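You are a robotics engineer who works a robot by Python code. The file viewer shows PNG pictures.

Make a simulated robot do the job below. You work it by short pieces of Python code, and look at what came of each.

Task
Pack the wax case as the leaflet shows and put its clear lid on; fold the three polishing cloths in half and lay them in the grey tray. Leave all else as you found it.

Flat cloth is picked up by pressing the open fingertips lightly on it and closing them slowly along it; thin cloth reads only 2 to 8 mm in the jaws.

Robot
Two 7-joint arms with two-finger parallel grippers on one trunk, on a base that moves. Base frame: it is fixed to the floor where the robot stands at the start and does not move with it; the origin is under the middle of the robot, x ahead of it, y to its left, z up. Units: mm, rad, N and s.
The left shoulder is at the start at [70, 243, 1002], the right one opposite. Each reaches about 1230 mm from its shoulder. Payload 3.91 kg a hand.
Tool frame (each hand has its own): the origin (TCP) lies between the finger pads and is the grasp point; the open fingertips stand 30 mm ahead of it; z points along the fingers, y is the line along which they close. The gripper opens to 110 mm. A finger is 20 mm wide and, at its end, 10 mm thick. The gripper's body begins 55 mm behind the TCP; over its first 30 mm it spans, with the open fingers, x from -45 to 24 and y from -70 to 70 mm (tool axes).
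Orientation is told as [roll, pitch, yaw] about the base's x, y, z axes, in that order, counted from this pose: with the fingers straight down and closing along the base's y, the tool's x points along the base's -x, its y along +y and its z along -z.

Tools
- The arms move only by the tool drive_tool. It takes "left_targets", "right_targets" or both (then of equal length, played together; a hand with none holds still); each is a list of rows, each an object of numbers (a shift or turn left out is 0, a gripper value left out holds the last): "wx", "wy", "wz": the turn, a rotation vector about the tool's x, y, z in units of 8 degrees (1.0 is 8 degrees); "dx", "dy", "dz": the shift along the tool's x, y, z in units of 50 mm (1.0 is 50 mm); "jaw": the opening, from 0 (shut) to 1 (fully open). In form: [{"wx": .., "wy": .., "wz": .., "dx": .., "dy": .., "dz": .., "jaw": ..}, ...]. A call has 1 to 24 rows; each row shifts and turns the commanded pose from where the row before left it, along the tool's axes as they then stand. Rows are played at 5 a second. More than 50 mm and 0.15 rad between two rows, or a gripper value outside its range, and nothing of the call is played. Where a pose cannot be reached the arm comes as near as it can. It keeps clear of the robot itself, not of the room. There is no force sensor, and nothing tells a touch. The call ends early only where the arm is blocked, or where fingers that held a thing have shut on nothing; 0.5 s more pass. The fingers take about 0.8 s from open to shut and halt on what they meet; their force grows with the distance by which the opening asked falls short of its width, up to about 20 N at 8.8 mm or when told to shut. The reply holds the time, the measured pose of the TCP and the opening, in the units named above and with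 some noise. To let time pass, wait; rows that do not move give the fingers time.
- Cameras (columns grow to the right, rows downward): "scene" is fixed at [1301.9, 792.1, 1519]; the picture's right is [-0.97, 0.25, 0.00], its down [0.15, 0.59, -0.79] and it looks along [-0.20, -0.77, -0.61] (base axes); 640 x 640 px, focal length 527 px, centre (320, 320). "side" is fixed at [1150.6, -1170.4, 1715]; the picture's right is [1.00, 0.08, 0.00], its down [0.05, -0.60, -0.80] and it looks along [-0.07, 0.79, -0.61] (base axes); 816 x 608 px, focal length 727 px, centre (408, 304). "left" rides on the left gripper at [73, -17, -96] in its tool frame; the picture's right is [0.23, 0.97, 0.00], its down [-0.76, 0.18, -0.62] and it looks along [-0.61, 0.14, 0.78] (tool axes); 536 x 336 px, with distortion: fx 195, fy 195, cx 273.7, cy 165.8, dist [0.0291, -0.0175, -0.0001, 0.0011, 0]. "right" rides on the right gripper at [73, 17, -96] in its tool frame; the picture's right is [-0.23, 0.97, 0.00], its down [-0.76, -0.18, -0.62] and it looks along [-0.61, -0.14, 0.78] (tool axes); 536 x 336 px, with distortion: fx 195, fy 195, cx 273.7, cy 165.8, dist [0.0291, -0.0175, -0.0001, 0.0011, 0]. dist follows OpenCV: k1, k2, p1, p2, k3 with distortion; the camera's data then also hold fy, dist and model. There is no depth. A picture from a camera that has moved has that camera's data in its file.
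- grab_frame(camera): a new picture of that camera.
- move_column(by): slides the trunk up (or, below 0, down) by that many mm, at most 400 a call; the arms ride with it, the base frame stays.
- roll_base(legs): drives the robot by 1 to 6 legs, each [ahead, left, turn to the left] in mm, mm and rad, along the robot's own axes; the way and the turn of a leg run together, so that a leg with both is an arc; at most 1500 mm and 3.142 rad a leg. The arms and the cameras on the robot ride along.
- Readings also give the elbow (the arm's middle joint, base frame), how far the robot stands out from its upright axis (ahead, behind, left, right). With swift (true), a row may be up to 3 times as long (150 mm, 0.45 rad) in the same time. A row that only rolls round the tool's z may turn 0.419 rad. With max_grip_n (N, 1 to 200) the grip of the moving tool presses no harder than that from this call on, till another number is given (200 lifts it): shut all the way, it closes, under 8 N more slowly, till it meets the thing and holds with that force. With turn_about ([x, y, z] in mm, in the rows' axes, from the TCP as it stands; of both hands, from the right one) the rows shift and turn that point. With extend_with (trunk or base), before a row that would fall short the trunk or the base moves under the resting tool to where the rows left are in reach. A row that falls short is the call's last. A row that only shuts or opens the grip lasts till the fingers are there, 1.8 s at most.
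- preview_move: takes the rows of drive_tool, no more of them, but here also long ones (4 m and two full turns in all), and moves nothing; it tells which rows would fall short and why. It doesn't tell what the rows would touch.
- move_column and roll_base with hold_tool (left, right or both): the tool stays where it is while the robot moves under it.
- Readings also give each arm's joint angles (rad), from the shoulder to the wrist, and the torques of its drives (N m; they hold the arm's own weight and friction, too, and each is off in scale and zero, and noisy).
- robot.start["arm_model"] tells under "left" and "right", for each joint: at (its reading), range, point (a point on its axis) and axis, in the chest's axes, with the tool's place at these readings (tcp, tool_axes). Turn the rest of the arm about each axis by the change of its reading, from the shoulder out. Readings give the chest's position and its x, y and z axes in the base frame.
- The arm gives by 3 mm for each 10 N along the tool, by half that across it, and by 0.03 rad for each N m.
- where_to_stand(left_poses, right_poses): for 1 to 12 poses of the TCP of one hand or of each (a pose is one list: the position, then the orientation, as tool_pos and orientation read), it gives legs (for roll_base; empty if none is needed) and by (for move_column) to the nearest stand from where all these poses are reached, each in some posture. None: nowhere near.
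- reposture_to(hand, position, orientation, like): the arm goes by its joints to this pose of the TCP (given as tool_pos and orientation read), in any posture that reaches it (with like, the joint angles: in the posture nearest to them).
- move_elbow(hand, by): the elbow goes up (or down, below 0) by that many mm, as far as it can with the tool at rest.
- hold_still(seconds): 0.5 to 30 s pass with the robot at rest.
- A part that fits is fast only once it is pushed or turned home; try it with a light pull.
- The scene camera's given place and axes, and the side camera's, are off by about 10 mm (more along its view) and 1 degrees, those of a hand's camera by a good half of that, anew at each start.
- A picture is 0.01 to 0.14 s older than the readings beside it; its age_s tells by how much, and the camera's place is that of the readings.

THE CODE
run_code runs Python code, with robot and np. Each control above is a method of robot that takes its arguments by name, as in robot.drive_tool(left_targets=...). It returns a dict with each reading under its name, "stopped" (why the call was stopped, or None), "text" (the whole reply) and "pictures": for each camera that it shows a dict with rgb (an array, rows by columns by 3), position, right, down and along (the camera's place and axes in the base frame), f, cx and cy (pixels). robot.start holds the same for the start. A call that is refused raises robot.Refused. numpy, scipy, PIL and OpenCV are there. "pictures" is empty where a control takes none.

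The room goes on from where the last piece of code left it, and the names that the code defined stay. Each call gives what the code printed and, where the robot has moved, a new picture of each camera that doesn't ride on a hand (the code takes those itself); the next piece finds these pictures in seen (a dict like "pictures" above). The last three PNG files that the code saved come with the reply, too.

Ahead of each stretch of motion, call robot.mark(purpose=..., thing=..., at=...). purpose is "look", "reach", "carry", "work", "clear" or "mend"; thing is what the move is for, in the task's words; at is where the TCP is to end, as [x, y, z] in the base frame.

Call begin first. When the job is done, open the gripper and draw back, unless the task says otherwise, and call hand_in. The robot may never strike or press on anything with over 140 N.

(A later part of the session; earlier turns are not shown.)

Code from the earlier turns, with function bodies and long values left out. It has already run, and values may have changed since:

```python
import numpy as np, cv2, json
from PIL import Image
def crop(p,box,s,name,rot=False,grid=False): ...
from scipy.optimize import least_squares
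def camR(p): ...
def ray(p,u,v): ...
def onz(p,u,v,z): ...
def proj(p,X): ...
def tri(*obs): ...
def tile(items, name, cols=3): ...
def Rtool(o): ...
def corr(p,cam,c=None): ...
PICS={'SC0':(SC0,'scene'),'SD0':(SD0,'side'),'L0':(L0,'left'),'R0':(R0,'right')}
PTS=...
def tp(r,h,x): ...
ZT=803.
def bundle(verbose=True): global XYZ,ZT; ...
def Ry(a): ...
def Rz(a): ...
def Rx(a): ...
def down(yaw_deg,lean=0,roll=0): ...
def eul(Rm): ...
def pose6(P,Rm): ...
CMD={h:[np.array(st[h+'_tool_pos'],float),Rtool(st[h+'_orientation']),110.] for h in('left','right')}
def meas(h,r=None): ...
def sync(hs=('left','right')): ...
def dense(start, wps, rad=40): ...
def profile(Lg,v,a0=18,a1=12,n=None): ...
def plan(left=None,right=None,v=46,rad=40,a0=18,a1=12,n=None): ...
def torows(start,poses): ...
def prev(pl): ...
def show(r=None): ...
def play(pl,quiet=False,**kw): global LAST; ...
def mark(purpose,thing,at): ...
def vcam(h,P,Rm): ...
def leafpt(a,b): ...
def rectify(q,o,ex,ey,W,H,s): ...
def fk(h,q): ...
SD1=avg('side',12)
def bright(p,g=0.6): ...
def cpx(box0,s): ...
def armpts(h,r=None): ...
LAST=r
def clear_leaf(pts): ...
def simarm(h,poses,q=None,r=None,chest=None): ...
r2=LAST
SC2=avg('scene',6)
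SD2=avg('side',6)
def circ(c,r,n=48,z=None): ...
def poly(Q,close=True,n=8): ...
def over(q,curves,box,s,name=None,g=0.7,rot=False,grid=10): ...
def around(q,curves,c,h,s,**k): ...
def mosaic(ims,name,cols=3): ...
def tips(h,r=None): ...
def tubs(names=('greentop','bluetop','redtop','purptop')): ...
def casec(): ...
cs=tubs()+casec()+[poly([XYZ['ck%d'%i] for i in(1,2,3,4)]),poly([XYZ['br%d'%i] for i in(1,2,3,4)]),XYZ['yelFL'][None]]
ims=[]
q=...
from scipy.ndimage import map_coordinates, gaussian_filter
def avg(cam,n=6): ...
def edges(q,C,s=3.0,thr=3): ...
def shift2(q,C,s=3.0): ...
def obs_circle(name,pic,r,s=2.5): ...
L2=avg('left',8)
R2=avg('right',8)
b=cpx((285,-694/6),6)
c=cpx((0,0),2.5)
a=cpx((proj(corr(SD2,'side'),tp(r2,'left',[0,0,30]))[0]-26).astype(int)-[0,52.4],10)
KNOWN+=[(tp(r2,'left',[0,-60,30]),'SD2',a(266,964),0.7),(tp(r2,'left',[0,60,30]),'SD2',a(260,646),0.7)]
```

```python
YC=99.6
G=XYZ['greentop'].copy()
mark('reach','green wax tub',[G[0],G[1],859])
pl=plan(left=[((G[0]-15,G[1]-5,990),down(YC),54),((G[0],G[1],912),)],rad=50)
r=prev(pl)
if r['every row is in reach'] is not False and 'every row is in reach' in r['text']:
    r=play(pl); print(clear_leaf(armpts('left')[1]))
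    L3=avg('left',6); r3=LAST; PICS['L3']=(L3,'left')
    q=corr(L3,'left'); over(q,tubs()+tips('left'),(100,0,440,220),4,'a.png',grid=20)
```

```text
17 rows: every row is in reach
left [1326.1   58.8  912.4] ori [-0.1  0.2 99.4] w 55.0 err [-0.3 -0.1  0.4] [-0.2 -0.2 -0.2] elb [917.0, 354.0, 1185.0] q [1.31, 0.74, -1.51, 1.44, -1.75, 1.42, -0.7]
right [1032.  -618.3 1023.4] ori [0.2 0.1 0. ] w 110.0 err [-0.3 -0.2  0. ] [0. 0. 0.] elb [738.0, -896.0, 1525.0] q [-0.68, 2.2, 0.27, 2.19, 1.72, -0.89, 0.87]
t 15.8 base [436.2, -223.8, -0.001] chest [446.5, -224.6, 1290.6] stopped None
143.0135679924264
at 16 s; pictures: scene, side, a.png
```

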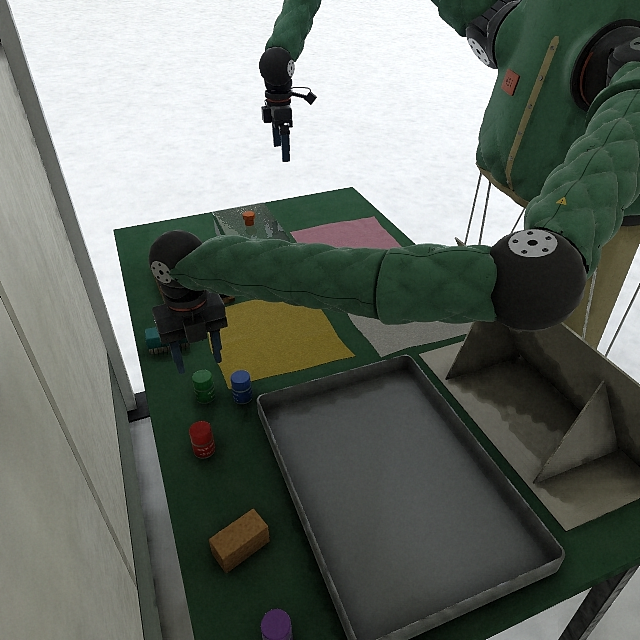

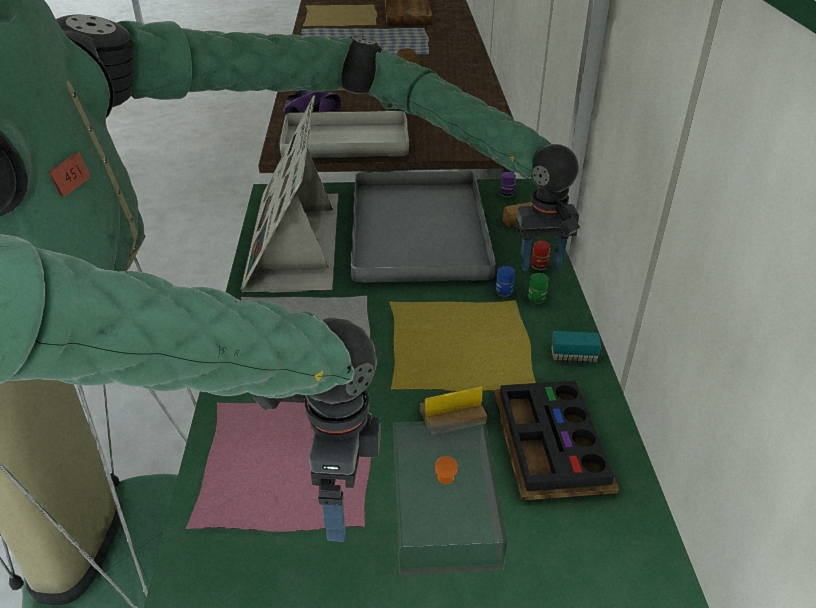

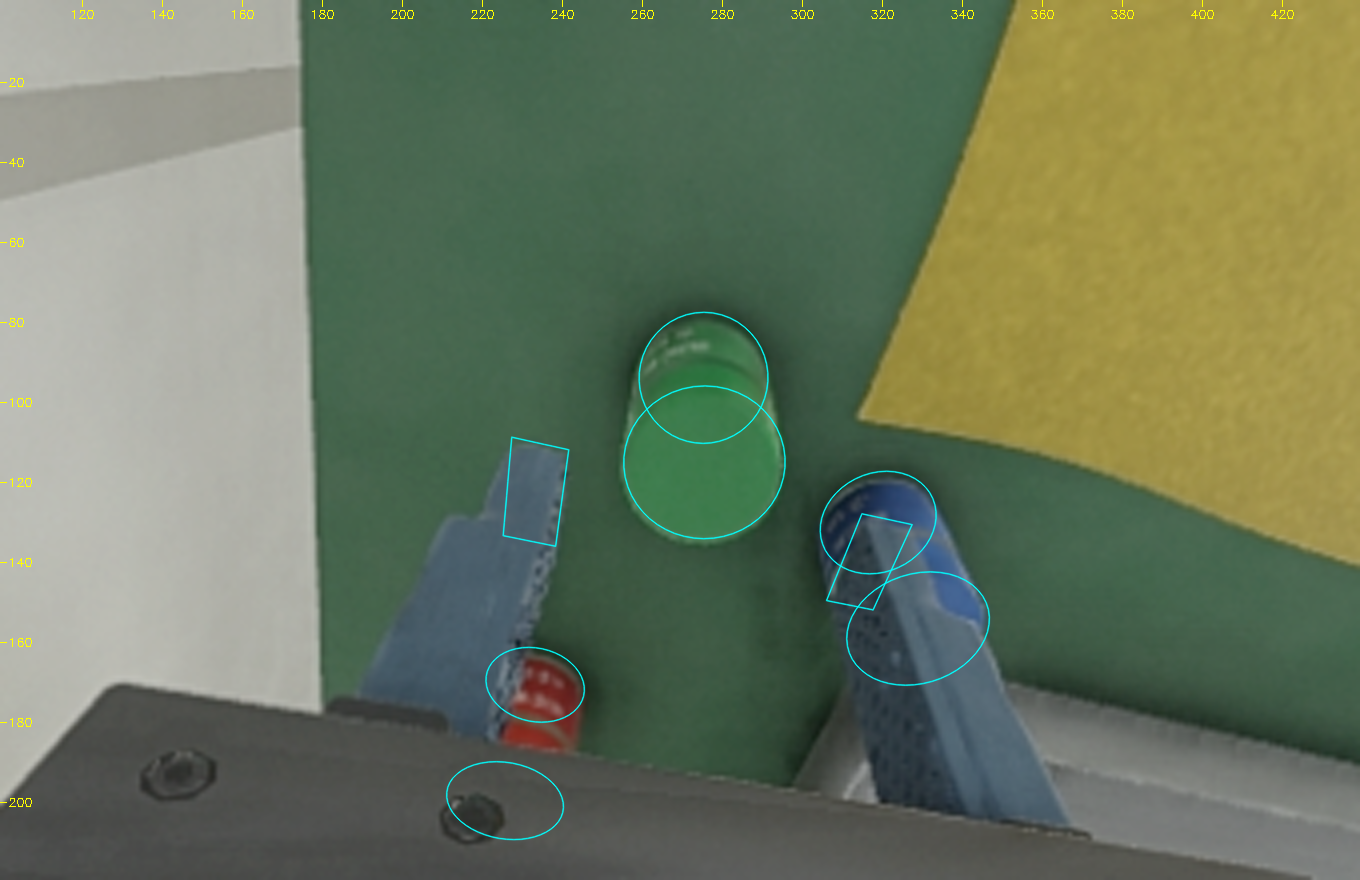

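```python
q=corr(L3,'left'); x,e=shift2(q,circ(XYZ['greentop'],17.7)[:-1],2.5); print(x,e)
PTS['greentop'][1]['L3']=tuple(proj(q,XYZ['greentop'])[0]+[-0.5,1.0])
PTS['yelFL'][1]['L3']=cpx((100,0),4)(857,418)
bundle(False); G=XYZ['greentop'].copy(); print(G,XYZ['hG'])
def jaw(h,w,**kw):
    hs=[h] if isinstance(h,str) else h
    return play({k:[[CMD[k][0],CMD[k][1],w]] for k in hs},quiet=True,**kw)
play(plan(left=[((G[0],G[1],859),)],v=25),quiet=True)
r=jaw('left',0,max_grip_n=14); show()
rg=LAST
if 30<r['left_width']<38:
    H=XYZ['hG']
    mark('carry','green wax tub',[H[0],H[1],869])
    play(plan(left=[((G[0],G[1],945),),((H[0],H[1],945),),((H[0],H[1],925),)],rad=45))
    L4=avg('left',6); r4=LAST; PICS['L4']=(L4,'left'); SD4=avg('side',6); SC4=avg('scene',6)
    def heldtub(r): return [circ(tp(r,'left',[0,0,5]),17.7),circ(tp(r,'left',[0,0,60]),17.7)]
    q=corr(L4,'left'); over(q,casec()+heldtub(r4),(150,0,460,200),4,'a.png',grid=20)
    mosaic([around(corr(p,c),casec()+heldtub(r4),H+[0,0,40],45,7) for p,c in((SD4,'side'),(SC4,'scene'))],'b.png',2)
```

```text
[-0.5  1.5  0.1] 0.22960638762381738
ZT 798.6 +- 0.6 rms 0.3132296226310982
scene [ 6.  -7.8  6.8] [ 0.5 -0.3 -0.7]
side [ 1.6  1.3 -0. ] [ 0.1 -0.3 -0.1]
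left [-2.2  4.8 -3.4] [ 0.1 -0.1  0. ]
right [ 4.4 -8.9 -1.7] [ 1.  -0.6 -0.2]
big []
[1326.3   59.6  854. ] [1355.3 -248.9  830.2]
left [1326.4   59.5  859.6] ori [ 0.2 -0.1 99.4] w 35.0 err [ 0.1 -0.1  0.6] [ 0.1  0.2 -0.2] elb [918.0, 344.0, 1162.0] q [1.26, 0.71, -1.52, 1.39, -1.78, 1.37, -0.71]
right [1031.9 -618.4 1023.3] ori [0.2 0.1 0. ] w 110.0 err [-0.4 -0.3 -0.1] [0. 0. 0.] elb [738.0, -896.0, 1525.0] q [-0.68, 2.2, 0.27, 2.19, 1.72, -0.89, 0.87]
t 18.2 base [436.2, -223.8, -0.001] chest [446.2, -224.8, 1290.6] stopped None
left [1355.6 -249.5  925.1] ori [-0.2 -0.1 99.4] w 35.0 err [ 0.3 -0.6  0.1] [ 0.2 -0.2 -0.2] elb [1021.0, 133.0, 1173.0] q [1.34, 0.28, -1.51, 1.22, -1.78, 1.48, -0.47]
right [1031.7 -618.6 1023.2] ori [0.2 0.1 0. ] w 110.0 err [-0.6 -0.5 -0.2] [0. 0. 0.] elb [738.0, -895.0, 1526.0] q [-0.68, 2.21, 0.28, 2.2, 1.72, -0.9, 0.88]
t 21.2 base [436.2, -223.8, -0.001] chest [447.3, -227.6, 1290.6] stopped None
at 21 s; pictures: scene, side, a.png, b.png
```

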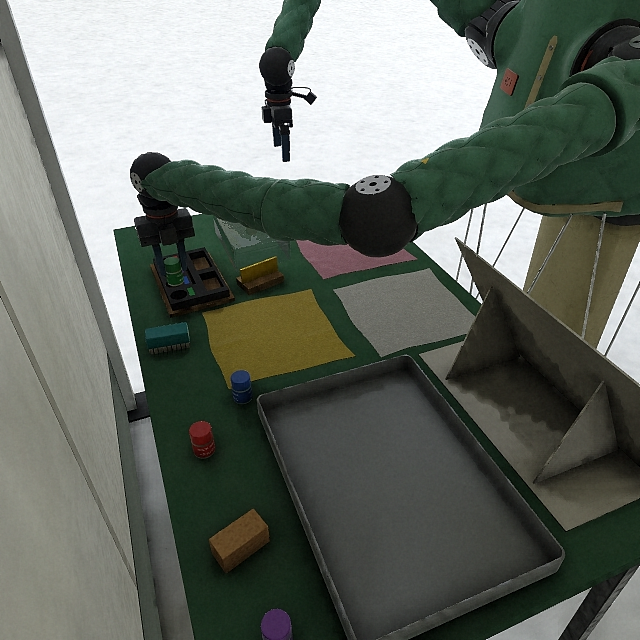

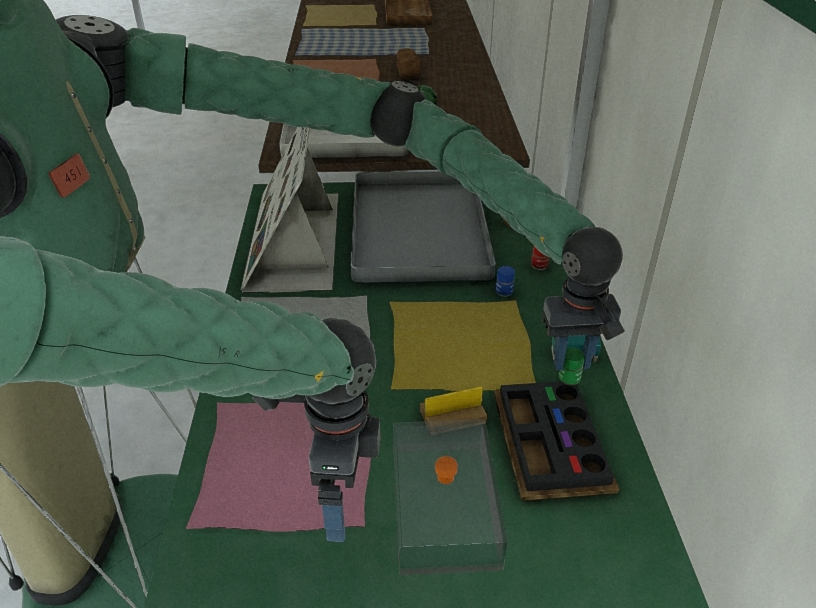

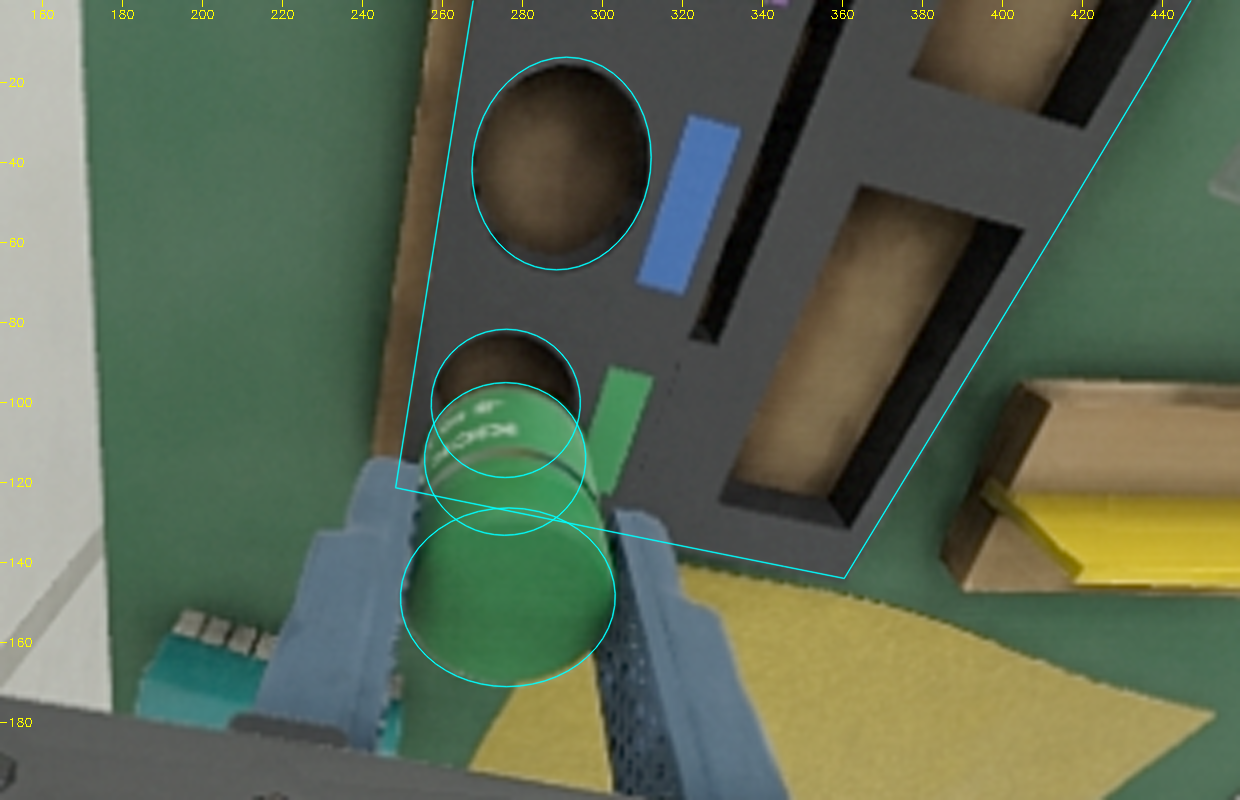

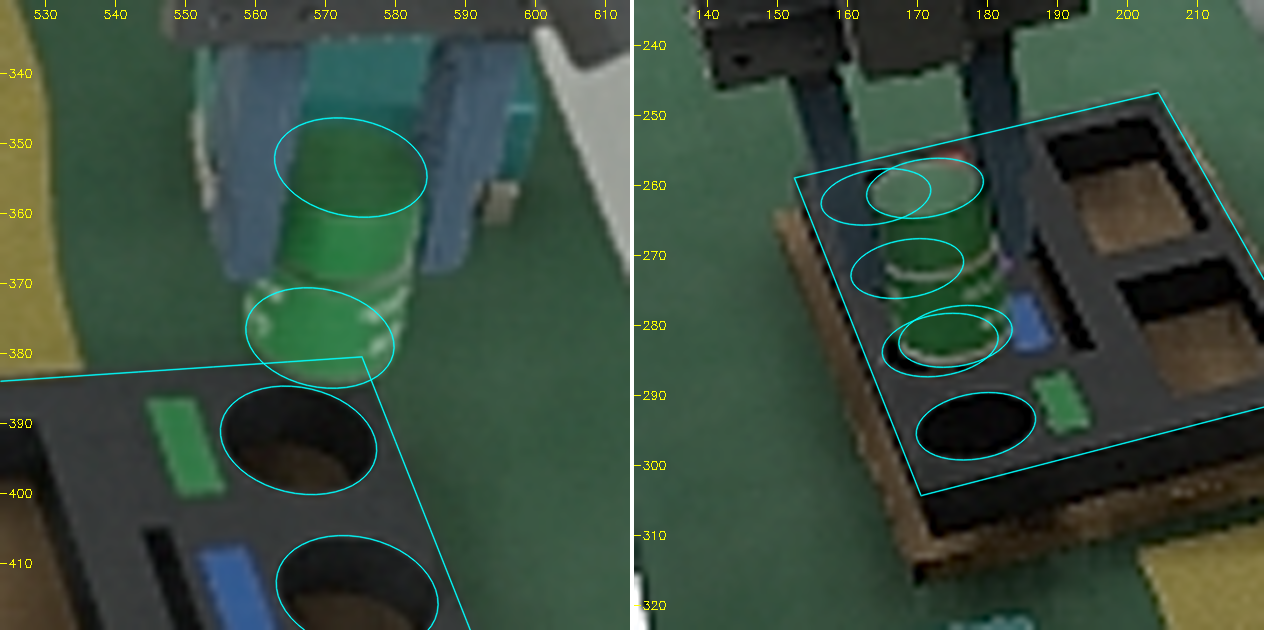

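```python
a=cpx((150,0),4)
obs_circle('hB','L4',19)
for k,v in dict(cNL=a(850,528),cFR=a(862,184),bNL=a(1086,130),slotL=a(703,342),bluelab=a(690,205)).items(): PTS[k][1]['L4']=v
bundle(False); H=XYZ['hG']; print(H,XYZ['hB'],XYZ['hP'],XYZ['hR'])
cSD=corr(SD1,'side'); s_=cpx((485,370),8)
# board top from the foam's lower corner in the side picture
for top,low in(('fNR',s_(337,967)),('fFR',s_(1014,916))):
    zs=np.arange(800,825,0.25); e=[np.linalg.norm(proj(cSD,[*XYZ[top][:2],z])[0]-low) for z in zs]; print(top,zs[np.argmin(e)],min(e))
r=play(plan(left=[((H[0],H[1],871),)],v=16,a0=12,a1=5))
L5=avg('left',4); r5=LAST
q=corr(L5,'left'); over(q,casec()+heldtub(r5),(150,0,460,200),4,'a.png',grid=20)
print(r['left_joint torques'],r4['left_joint torques'])
```

```text
hB L4 shift [0.02, 1.52, 0.42] res 0.13
ZT 798.8 +- 0.6 rms 0.3258793395297911
scene [ 5.9 -7.8  7.3] [ 0.5 -0.3 -0.7]
side [0.8 0.6 0.6] [ 0.1 -0.3 -0.1]
left [-2.2  4.6 -3.4] [ 0.1 -0.1  0. ]
right [ 4.4 -8.9 -1.8] [ 1.  -0.6 -0.2]
big []
[1355.  -248.8  830.5] [1363.9 -299.6  830.5] [1372.8 -351.4  830.5] [1381.7 -402.5  830.5]
fNR 812.0 0.5348982326752757
fFR 810.5 0.25714860493765856
left [1355.7 -248.   871.8] ori [-0.2 -0.1 99.5] w 35.0 err [0.7 0.8 0.8] [ 0.2 -0.2 -0.1] elb [1016.0, 125.0, 1148.0] q [1.3, 0.26, -1.53, 1.17, -1.81, 1.43, -0.48]
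right [1031.8 -618.2 1023.3] ori [0.2 0.1 0. ] w 110.0 err [-0.5 -0.1 -0.1] [0. 0. 0.] elb [738.0, -895.0, 1527.0] q [-0.68, 2.21, 0.28, 2.2, 1.72, -0.9, 0.88]
t 22.6 base [436.2, -223.8, -0.001] chest [447.4, -227.4, 1290.6] stopped None
[47.83, 9.59, 18.07, 5.86, -0.27, 0.65, 0.09] [47.55, 8.38, 16.6, 6.12, -0.35, 0.69, 0.06]
at 23 s; pictures: scene, side, a.png
```

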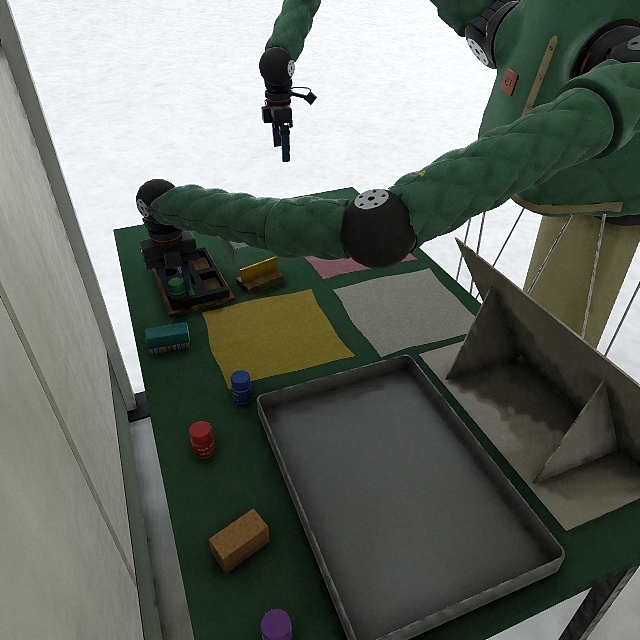

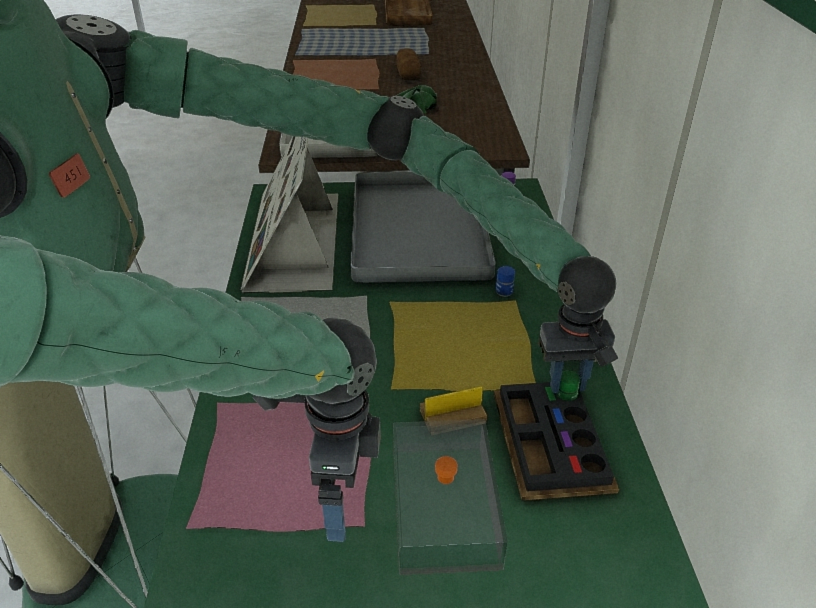

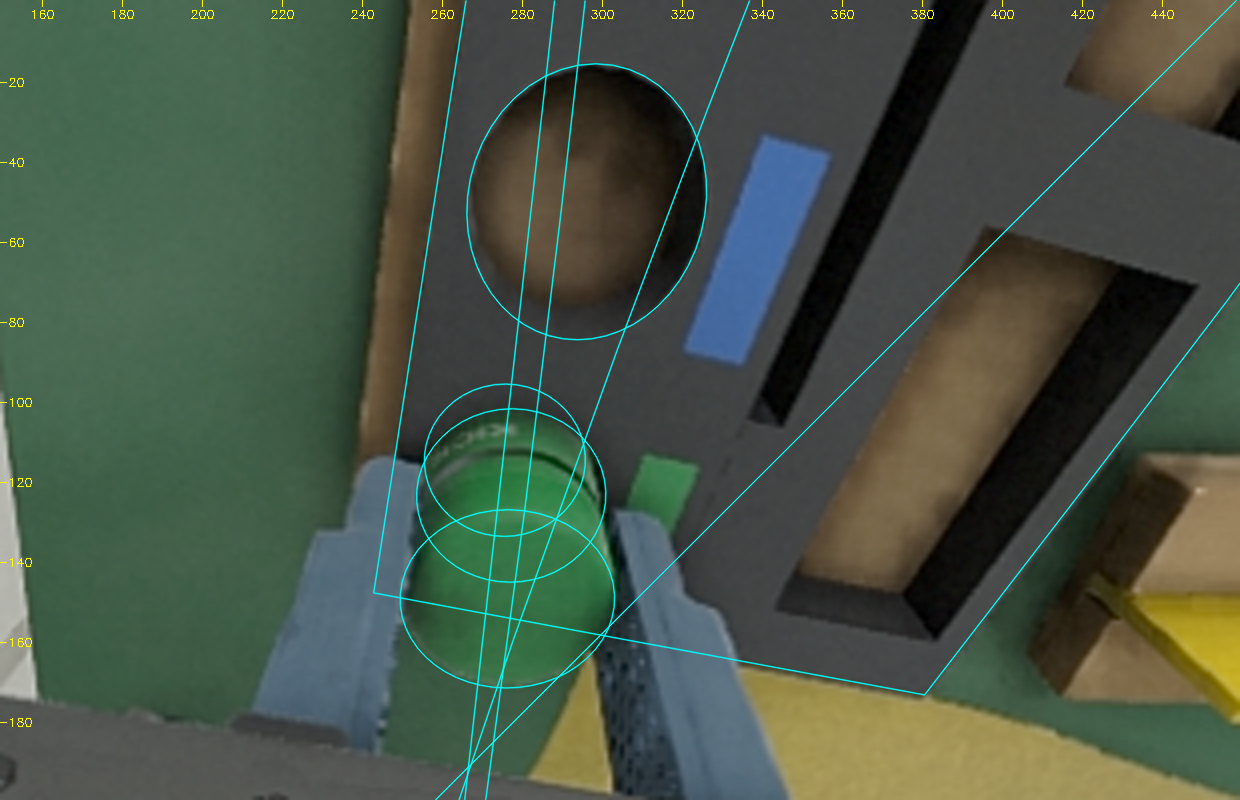

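```python
_over=over
def vis(q,C):
    c=(np.atleast_2d(C)-q['position'])@camR(q).T; return (c[:,2]>10)&(np.hypot(c[:,0],c[:,1])<1.85*c[:,2])
def over(q,curves,*a,**k):
    out=[]
    for C in curves:
        C=np.atleast_2d(C); m=vis(q,C); idx=np.where(m)[0]
        if len(idx): out+=[C[s] for s in np.split(idx,np.where(np.diff(idx)>1)[0]+1) if len(s)>1 or len(C)==1]
    return _over(q,out,*a,**k)
def up(h,dz): return CMD[h][0]+[0,0,dz]
B=XYZ['bluetop'].copy()
mark('clear','green wax tub',up('left',55))
jaw('left',52)
mark('reach','blue wax tub',[B[0],B[1],859])
r=play(plan(left=[(up('left',70),),((B[0],B[1],941),),((B[0],B[1],908),)],rad=35))
L6=avg('left',4); r6=LAST; PICS['L6']=(L6,'left')
q=corr(L6,'left'); over(q,tubs(('bluetop','redtop'))+tips('left'),(180,40,400,200),5,'a.png',grid=20)
print(shift2(q,circ(B,17.7)[:-1],2.5),clear_leaf(armpts('left')[1]))
crop(bright(avg('side',4)),(485,360,630,510),6,'b.png')
```

```text
left [1260.2   79.   908.4] ori [-0.1 -0.2 99.5] w 51.9 err [0.9 0.2 0.4] [ 0.2 -0.1 -0.1] elb [875.0, 401.0, 1185.0] q [1.29, 0.85, -1.51, 1.62, -1.78, 1.42, -0.62]
right [1031.9 -617.7 1023.4] ori [0.2 0.1 0. ] w 110.0 err [-0.4  0.4  0. ] [0. 0. 0.] elb [738.0, -896.0, 1525.0] q [-0.68, 2.21, 0.28, 2.19, 1.72, -0.89, 0.87]
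t 26.7 base [436.2, -223.8, -0.001] chest [446.0, -224.3, 1290.6] stopped None
(array([-0.2,  0.6,  0. ]), np.float64(0.13746111934823385)) 135.65160732676605
at 27 s; pictures: scene, side, a.png, b.png
```

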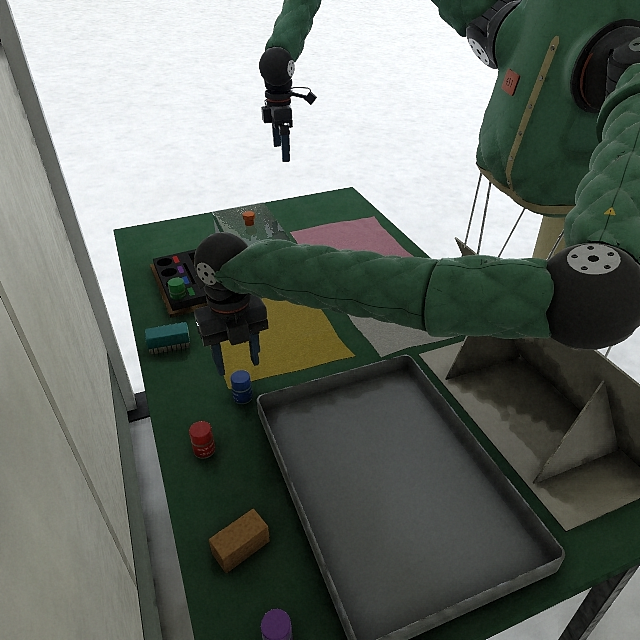

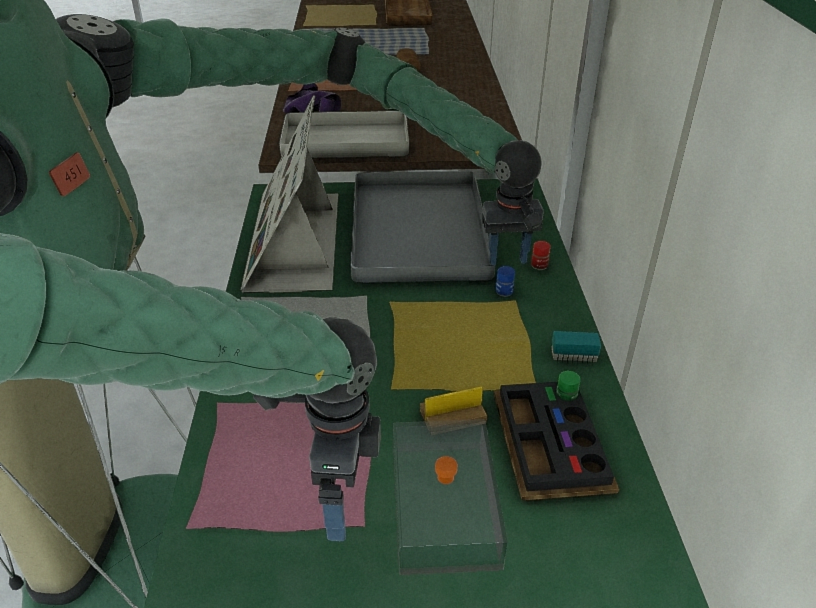

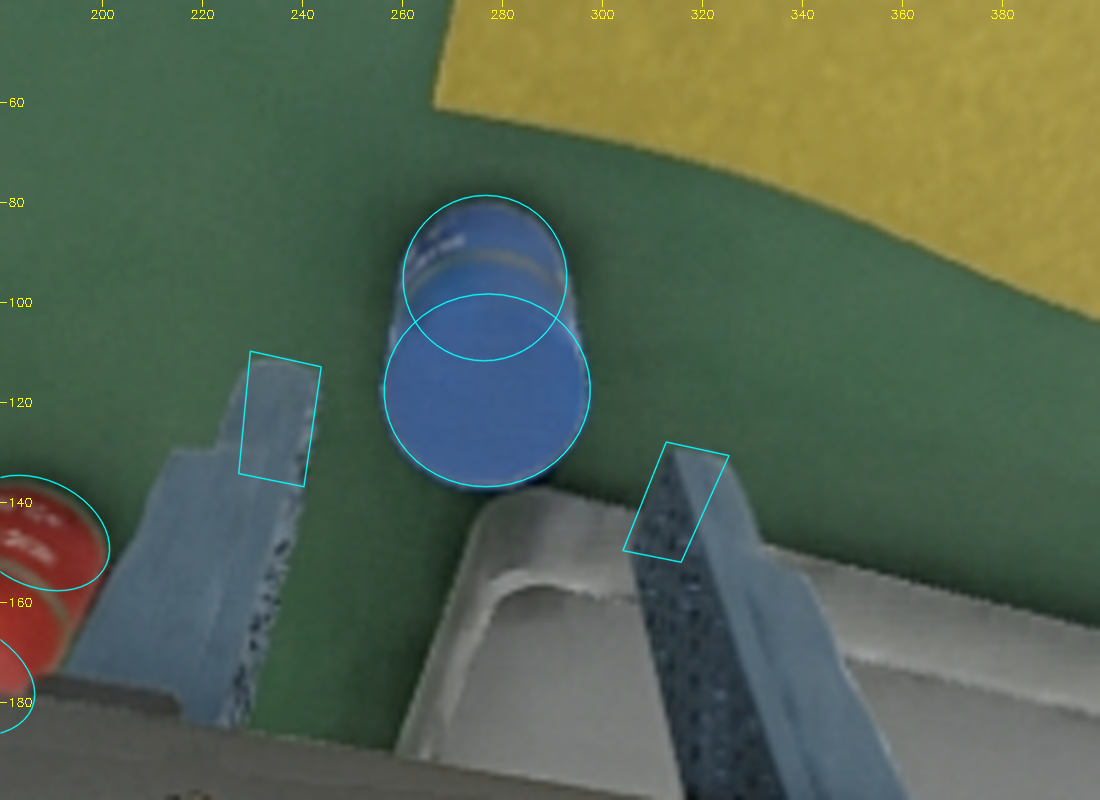

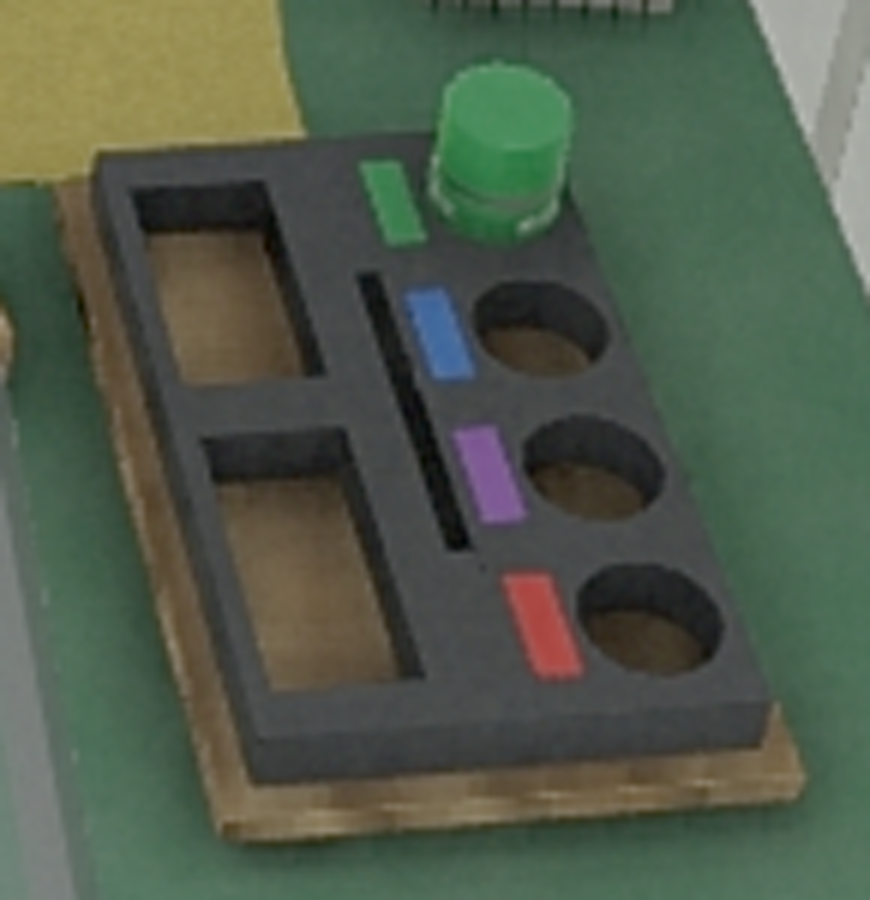

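```python
def tub_carry(name,Tp,H):
    play(plan(left=[((Tp[0],Tp[1],859),)],v=25),quiet=True)
    r=jaw('left',0,max_grip_n=14); print('grip',r['left_width'],r['left_tool_pos'],clear_leaf(armpts('left')[1]))
    assert 30<r['left_width']<38
    mark('carry',name,[H[0],H[1],871])
    return play(plan(left=[((Tp[0],Tp[1],958),),((H[0],H[1],958),down(YC)),((H[0],H[1],905),)],rad=26))
def tub_check():
    global Lx
    Lx=avg('left',4); q=corr(Lx,'left'); a=over(q,casec()+heldtub(LAST),(200,0,380,190),5,grid=20)
    b=around(corr(avg('side',4),'side'),casec()+heldtub(LAST),CMD['left'][0]-[0,0,55],35,9)
    mosaic([a,b],'a.png',2)
    print('tub top shift',shift2(q,heldtub(LAST)[0][:-1],2.5))
tub_carry('blue wax tub',B+[0,0.6,0],XYZ['hB']); tub_check()
```

```text
grip 35.0 [1260.3, 78.9, 859.2] 116.61557703914234
left [1365.  -300.5  905. ] ori [ 0.1  0.1 99.5] w 35.0 err [ 1.1 -0.9  0. ] [-0.1  0.1 -0.1] elb [1028.0, 79.0, 1166.0] q [1.33, 0.18, -1.53, 1.1, -1.78, 1.45, -0.48]
right [1031.6 -618.6 1023.3] ori [0.2 0.1 0. ] w 110.0 err [-0.7 -0.5 -0.1] [0. 0. 0.] elb [738.0, -895.0, 1527.0] q [-0.68, 2.21, 0.28, 2.2, 1.72, -0.89, 0.88]
t 32.3 base [436.2, -223.8, -0.001] chest [447.5, -228.0, 1291.2] stopped None
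tub top shift (array([0.3, 1.5, 0.1]), np.float64(0.24240466045808762))
at 32 s; pictures: scene, side, a.png
```

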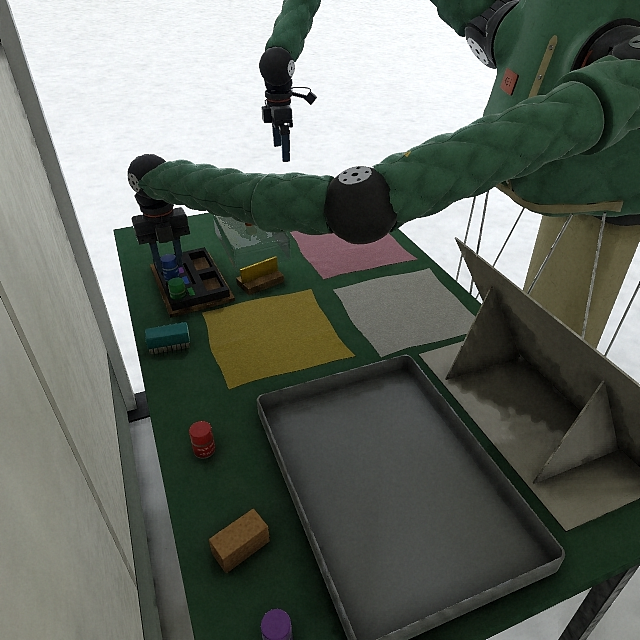

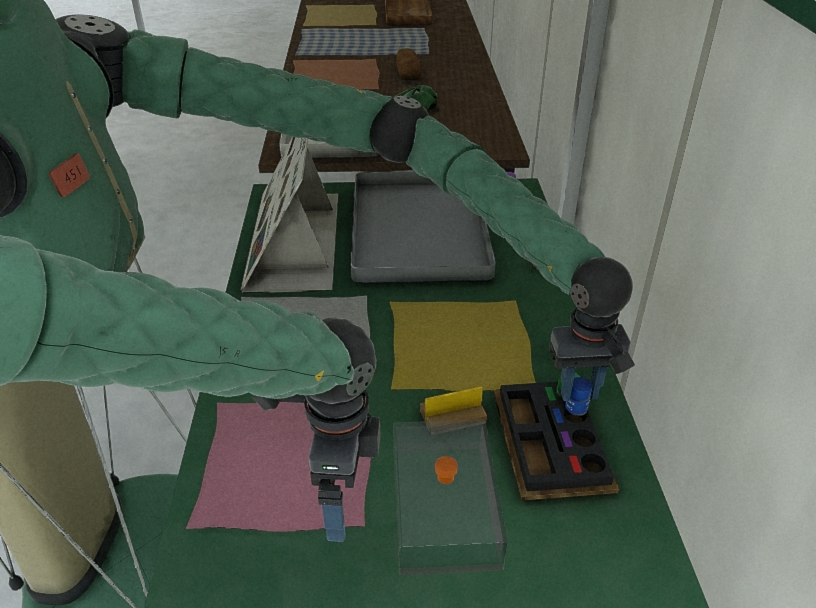

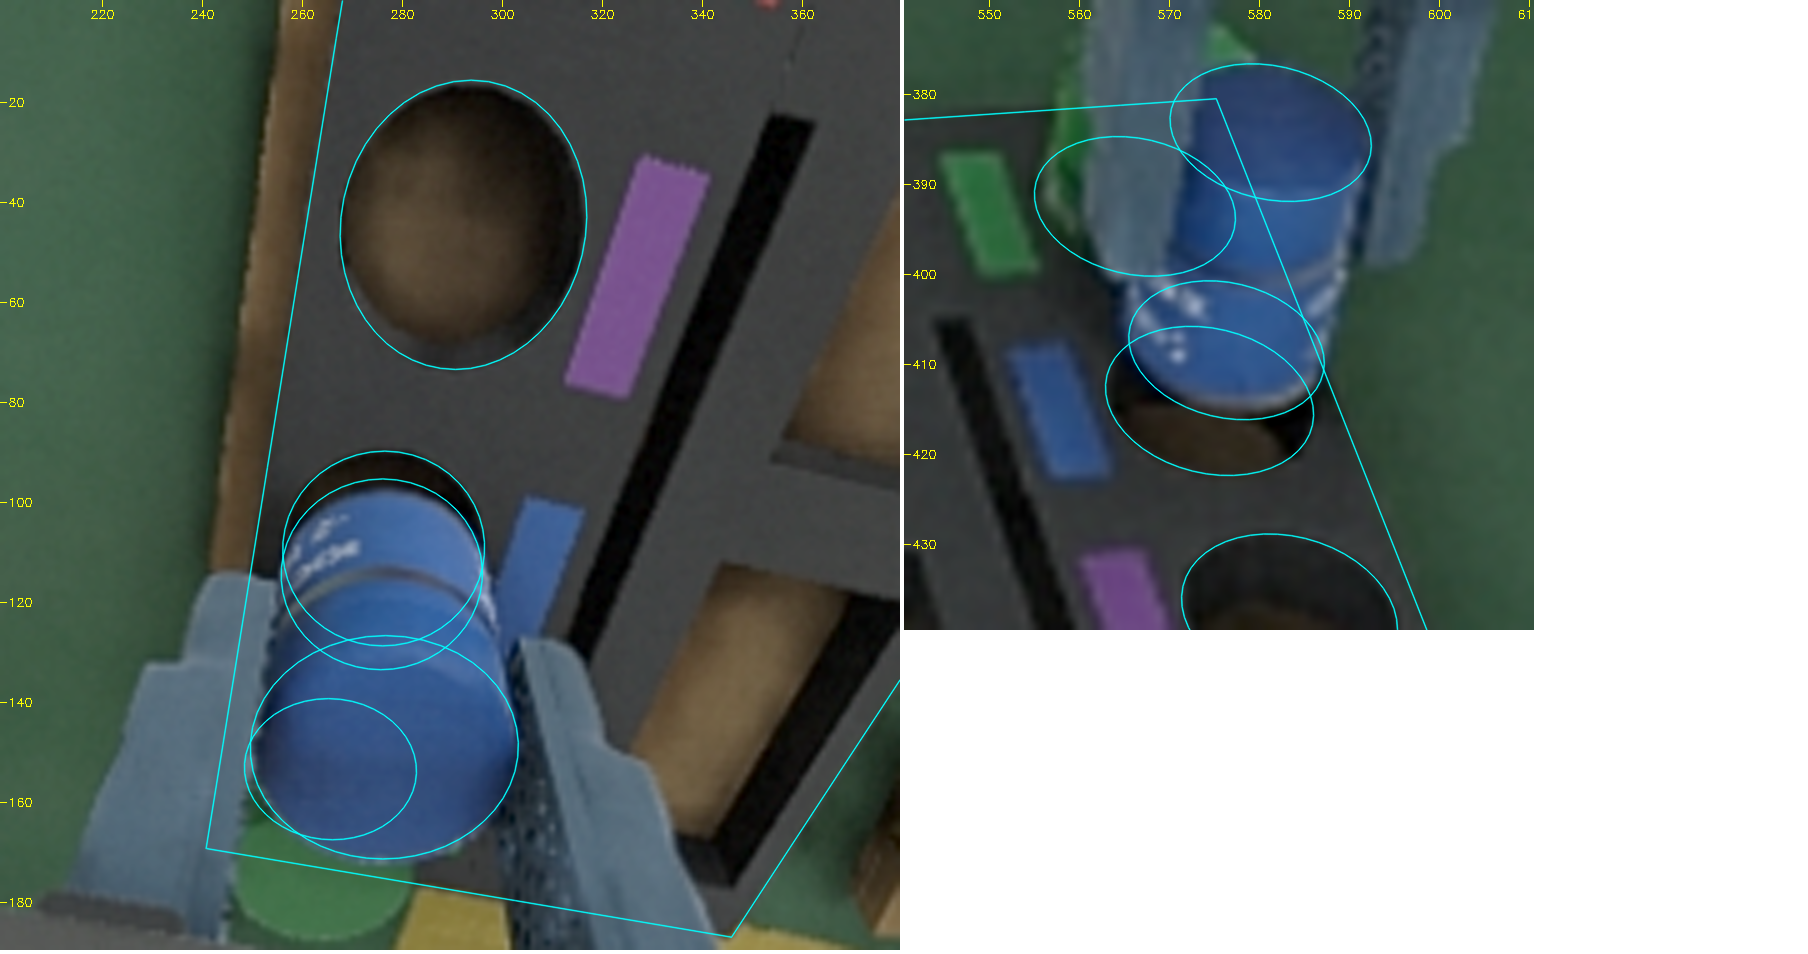

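```python
H=XYZ['hB']
print(CMD['left'][0],LAST['time_s'])
r=play(plan(left=[((H[0]-0.6,H[1]-0.6,870.7),)],v=14,a0=8,a1=5)); tub_check(); print(r['left_joint torques'])
```

```text
[1363.9 -299.6  905. ] 32.3
left [1363.4 -299.8  870.9] ori [ 0.1  0.1 99.5] w 35.0 err [0.1 0.4 0.2] [-0.1  0.1 -0.1] elb [1025.0, 74.0, 1150.0] q [1.3, 0.17, -1.54, 1.08, -1.8, 1.42, -0.48]
right [1031.9 -618.3 1023.2] ori [0.2 0.1 0. ] w 110.0 err [-0.4 -0.2 -0.2] [0. 0. 0.] elb [739.0, -894.0, 1527.0] q [-0.68, 2.21, 0.28, 2.2, 1.72, -0.89, 0.88]
t 34.0 base [436.2, -223.8, -0.001] chest [447.4, -228.0, 1291.1] stopped None
tub top shift (array([0.2, 1.3, 0.1]), np.float64(0.2926501348438381))
[48.05, 7.72, 16.69, 6.71, -0.28, 0.56, 0.07]
at 34 s; pictures: scene, side, a.png
```

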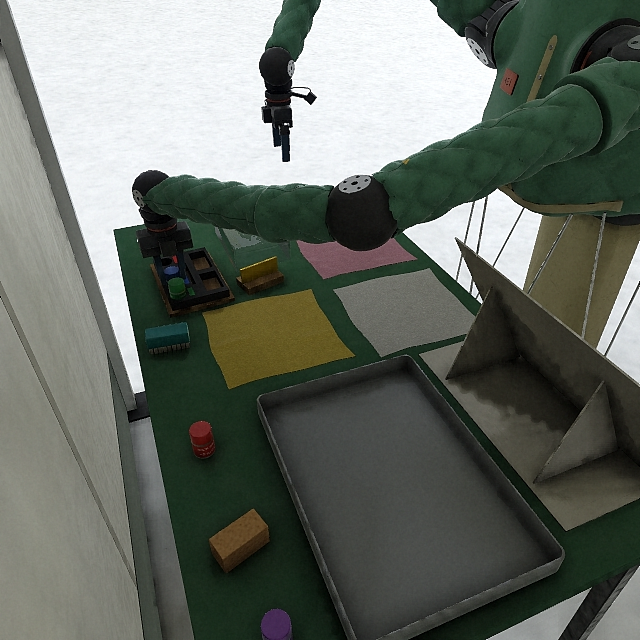

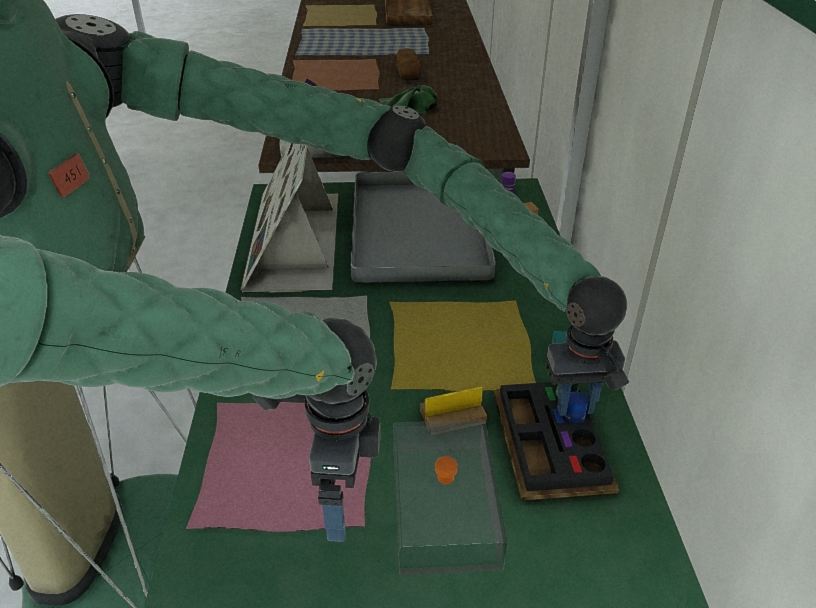

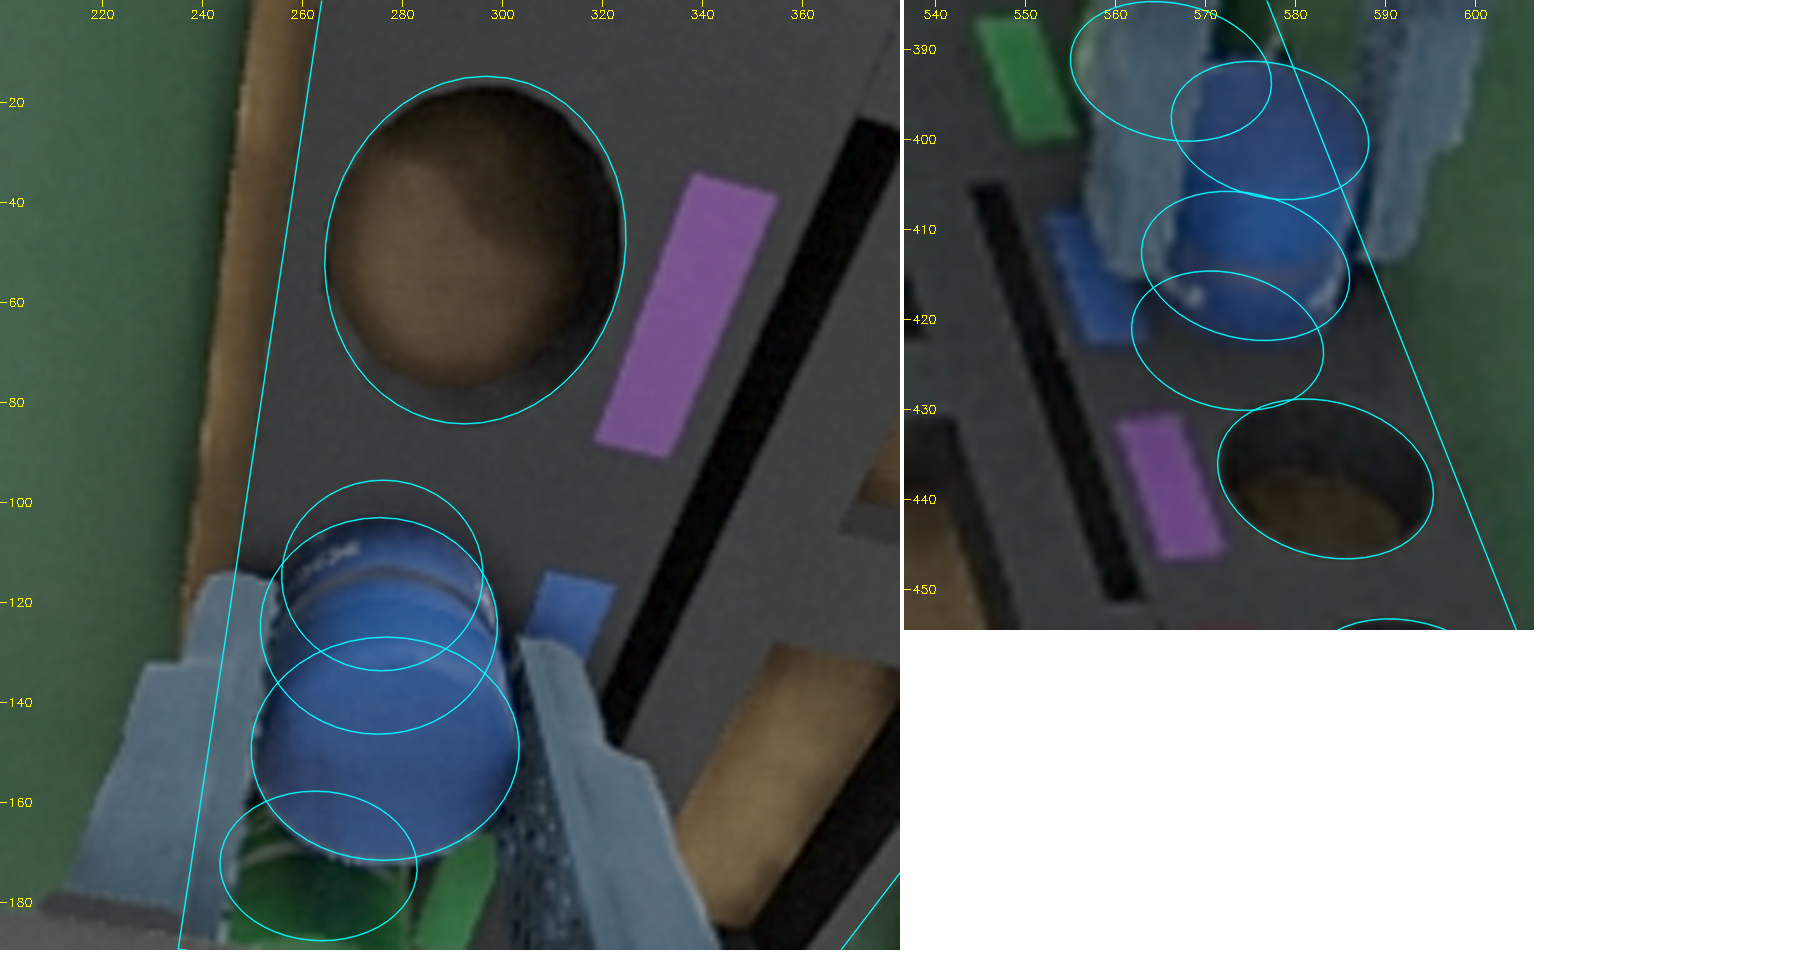

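```python
Pp=XYZ['purptop'].copy()
o=simarm('left',plan(left=[(up('left',75),),((Pp[0],Pp[1],960),),((Pp[0],Pp[1],859),)],rad=35)['left'])
cl=min(clear_leaf(k[1]) for k in o); print(cl,o[-1][1][3],np.round(o[-1][0],2))
if cl>105:
    mark('clear','blue wax tub',up('left',55))
    jaw('left',52)
    mark('reach','purple wax tub',[Pp[0],Pp[1],859])
    r=play(plan(left=[(up('left',75),),((Pp[0],Pp[1],960),),((Pp[0],Pp[1],908),)],rad=35))
    L7=avg('left',4); r7=LAST; PICS['L7']=(L7,'left')
    q=corr(L7,'left'); over(q,tubs(('purptop',))+tips('left')+[poly([XYZ['ck%d'%i] for i in(1,2,3,4)])],(160,0,400,180),5,'a.png',grid=20)
    print(shift2(q,circ(Pp,17.7)[:-1],3.5),clear_leaf(armpts('left')[1]))
```

```text
121.13647427830419 [ 799.4  462.3 1188.5] [ 1.2  1.  -1.5  1.  -1.6  1.3 -1.4]
left [1279.   508.3  908.9] ori [ 0.1  0.1 99.5] w 51.9 err [0.7 0.7 0.9] [-0.1  0.1 -0.1] elb [781.0, 478.0, 1212.0] q [1.28, 1.08, -1.47, 1.1, -1.62, 1.36, -1.39]
right [1031.9 -616.1 1024. ] ori [0.1 0.1 0. ] w 110.0 err [-0.4  2.   0.6] [-0.1 -0.   0. ] elb [738.0, -896.0, 1525.0] q [-0.68, 2.21, 0.28, 2.19, 1.73, -0.89, 0.87]
t 40.2 base [436.2, -223.8, -0.001] chest [445.4, -221.8, 1290.6] stopped None
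(array([-0.1,  0.9, -0.1]), np.float64(0.18480443684667647)) 141.58525861853536
at 40 s; pictures: scene, side, a.png
```

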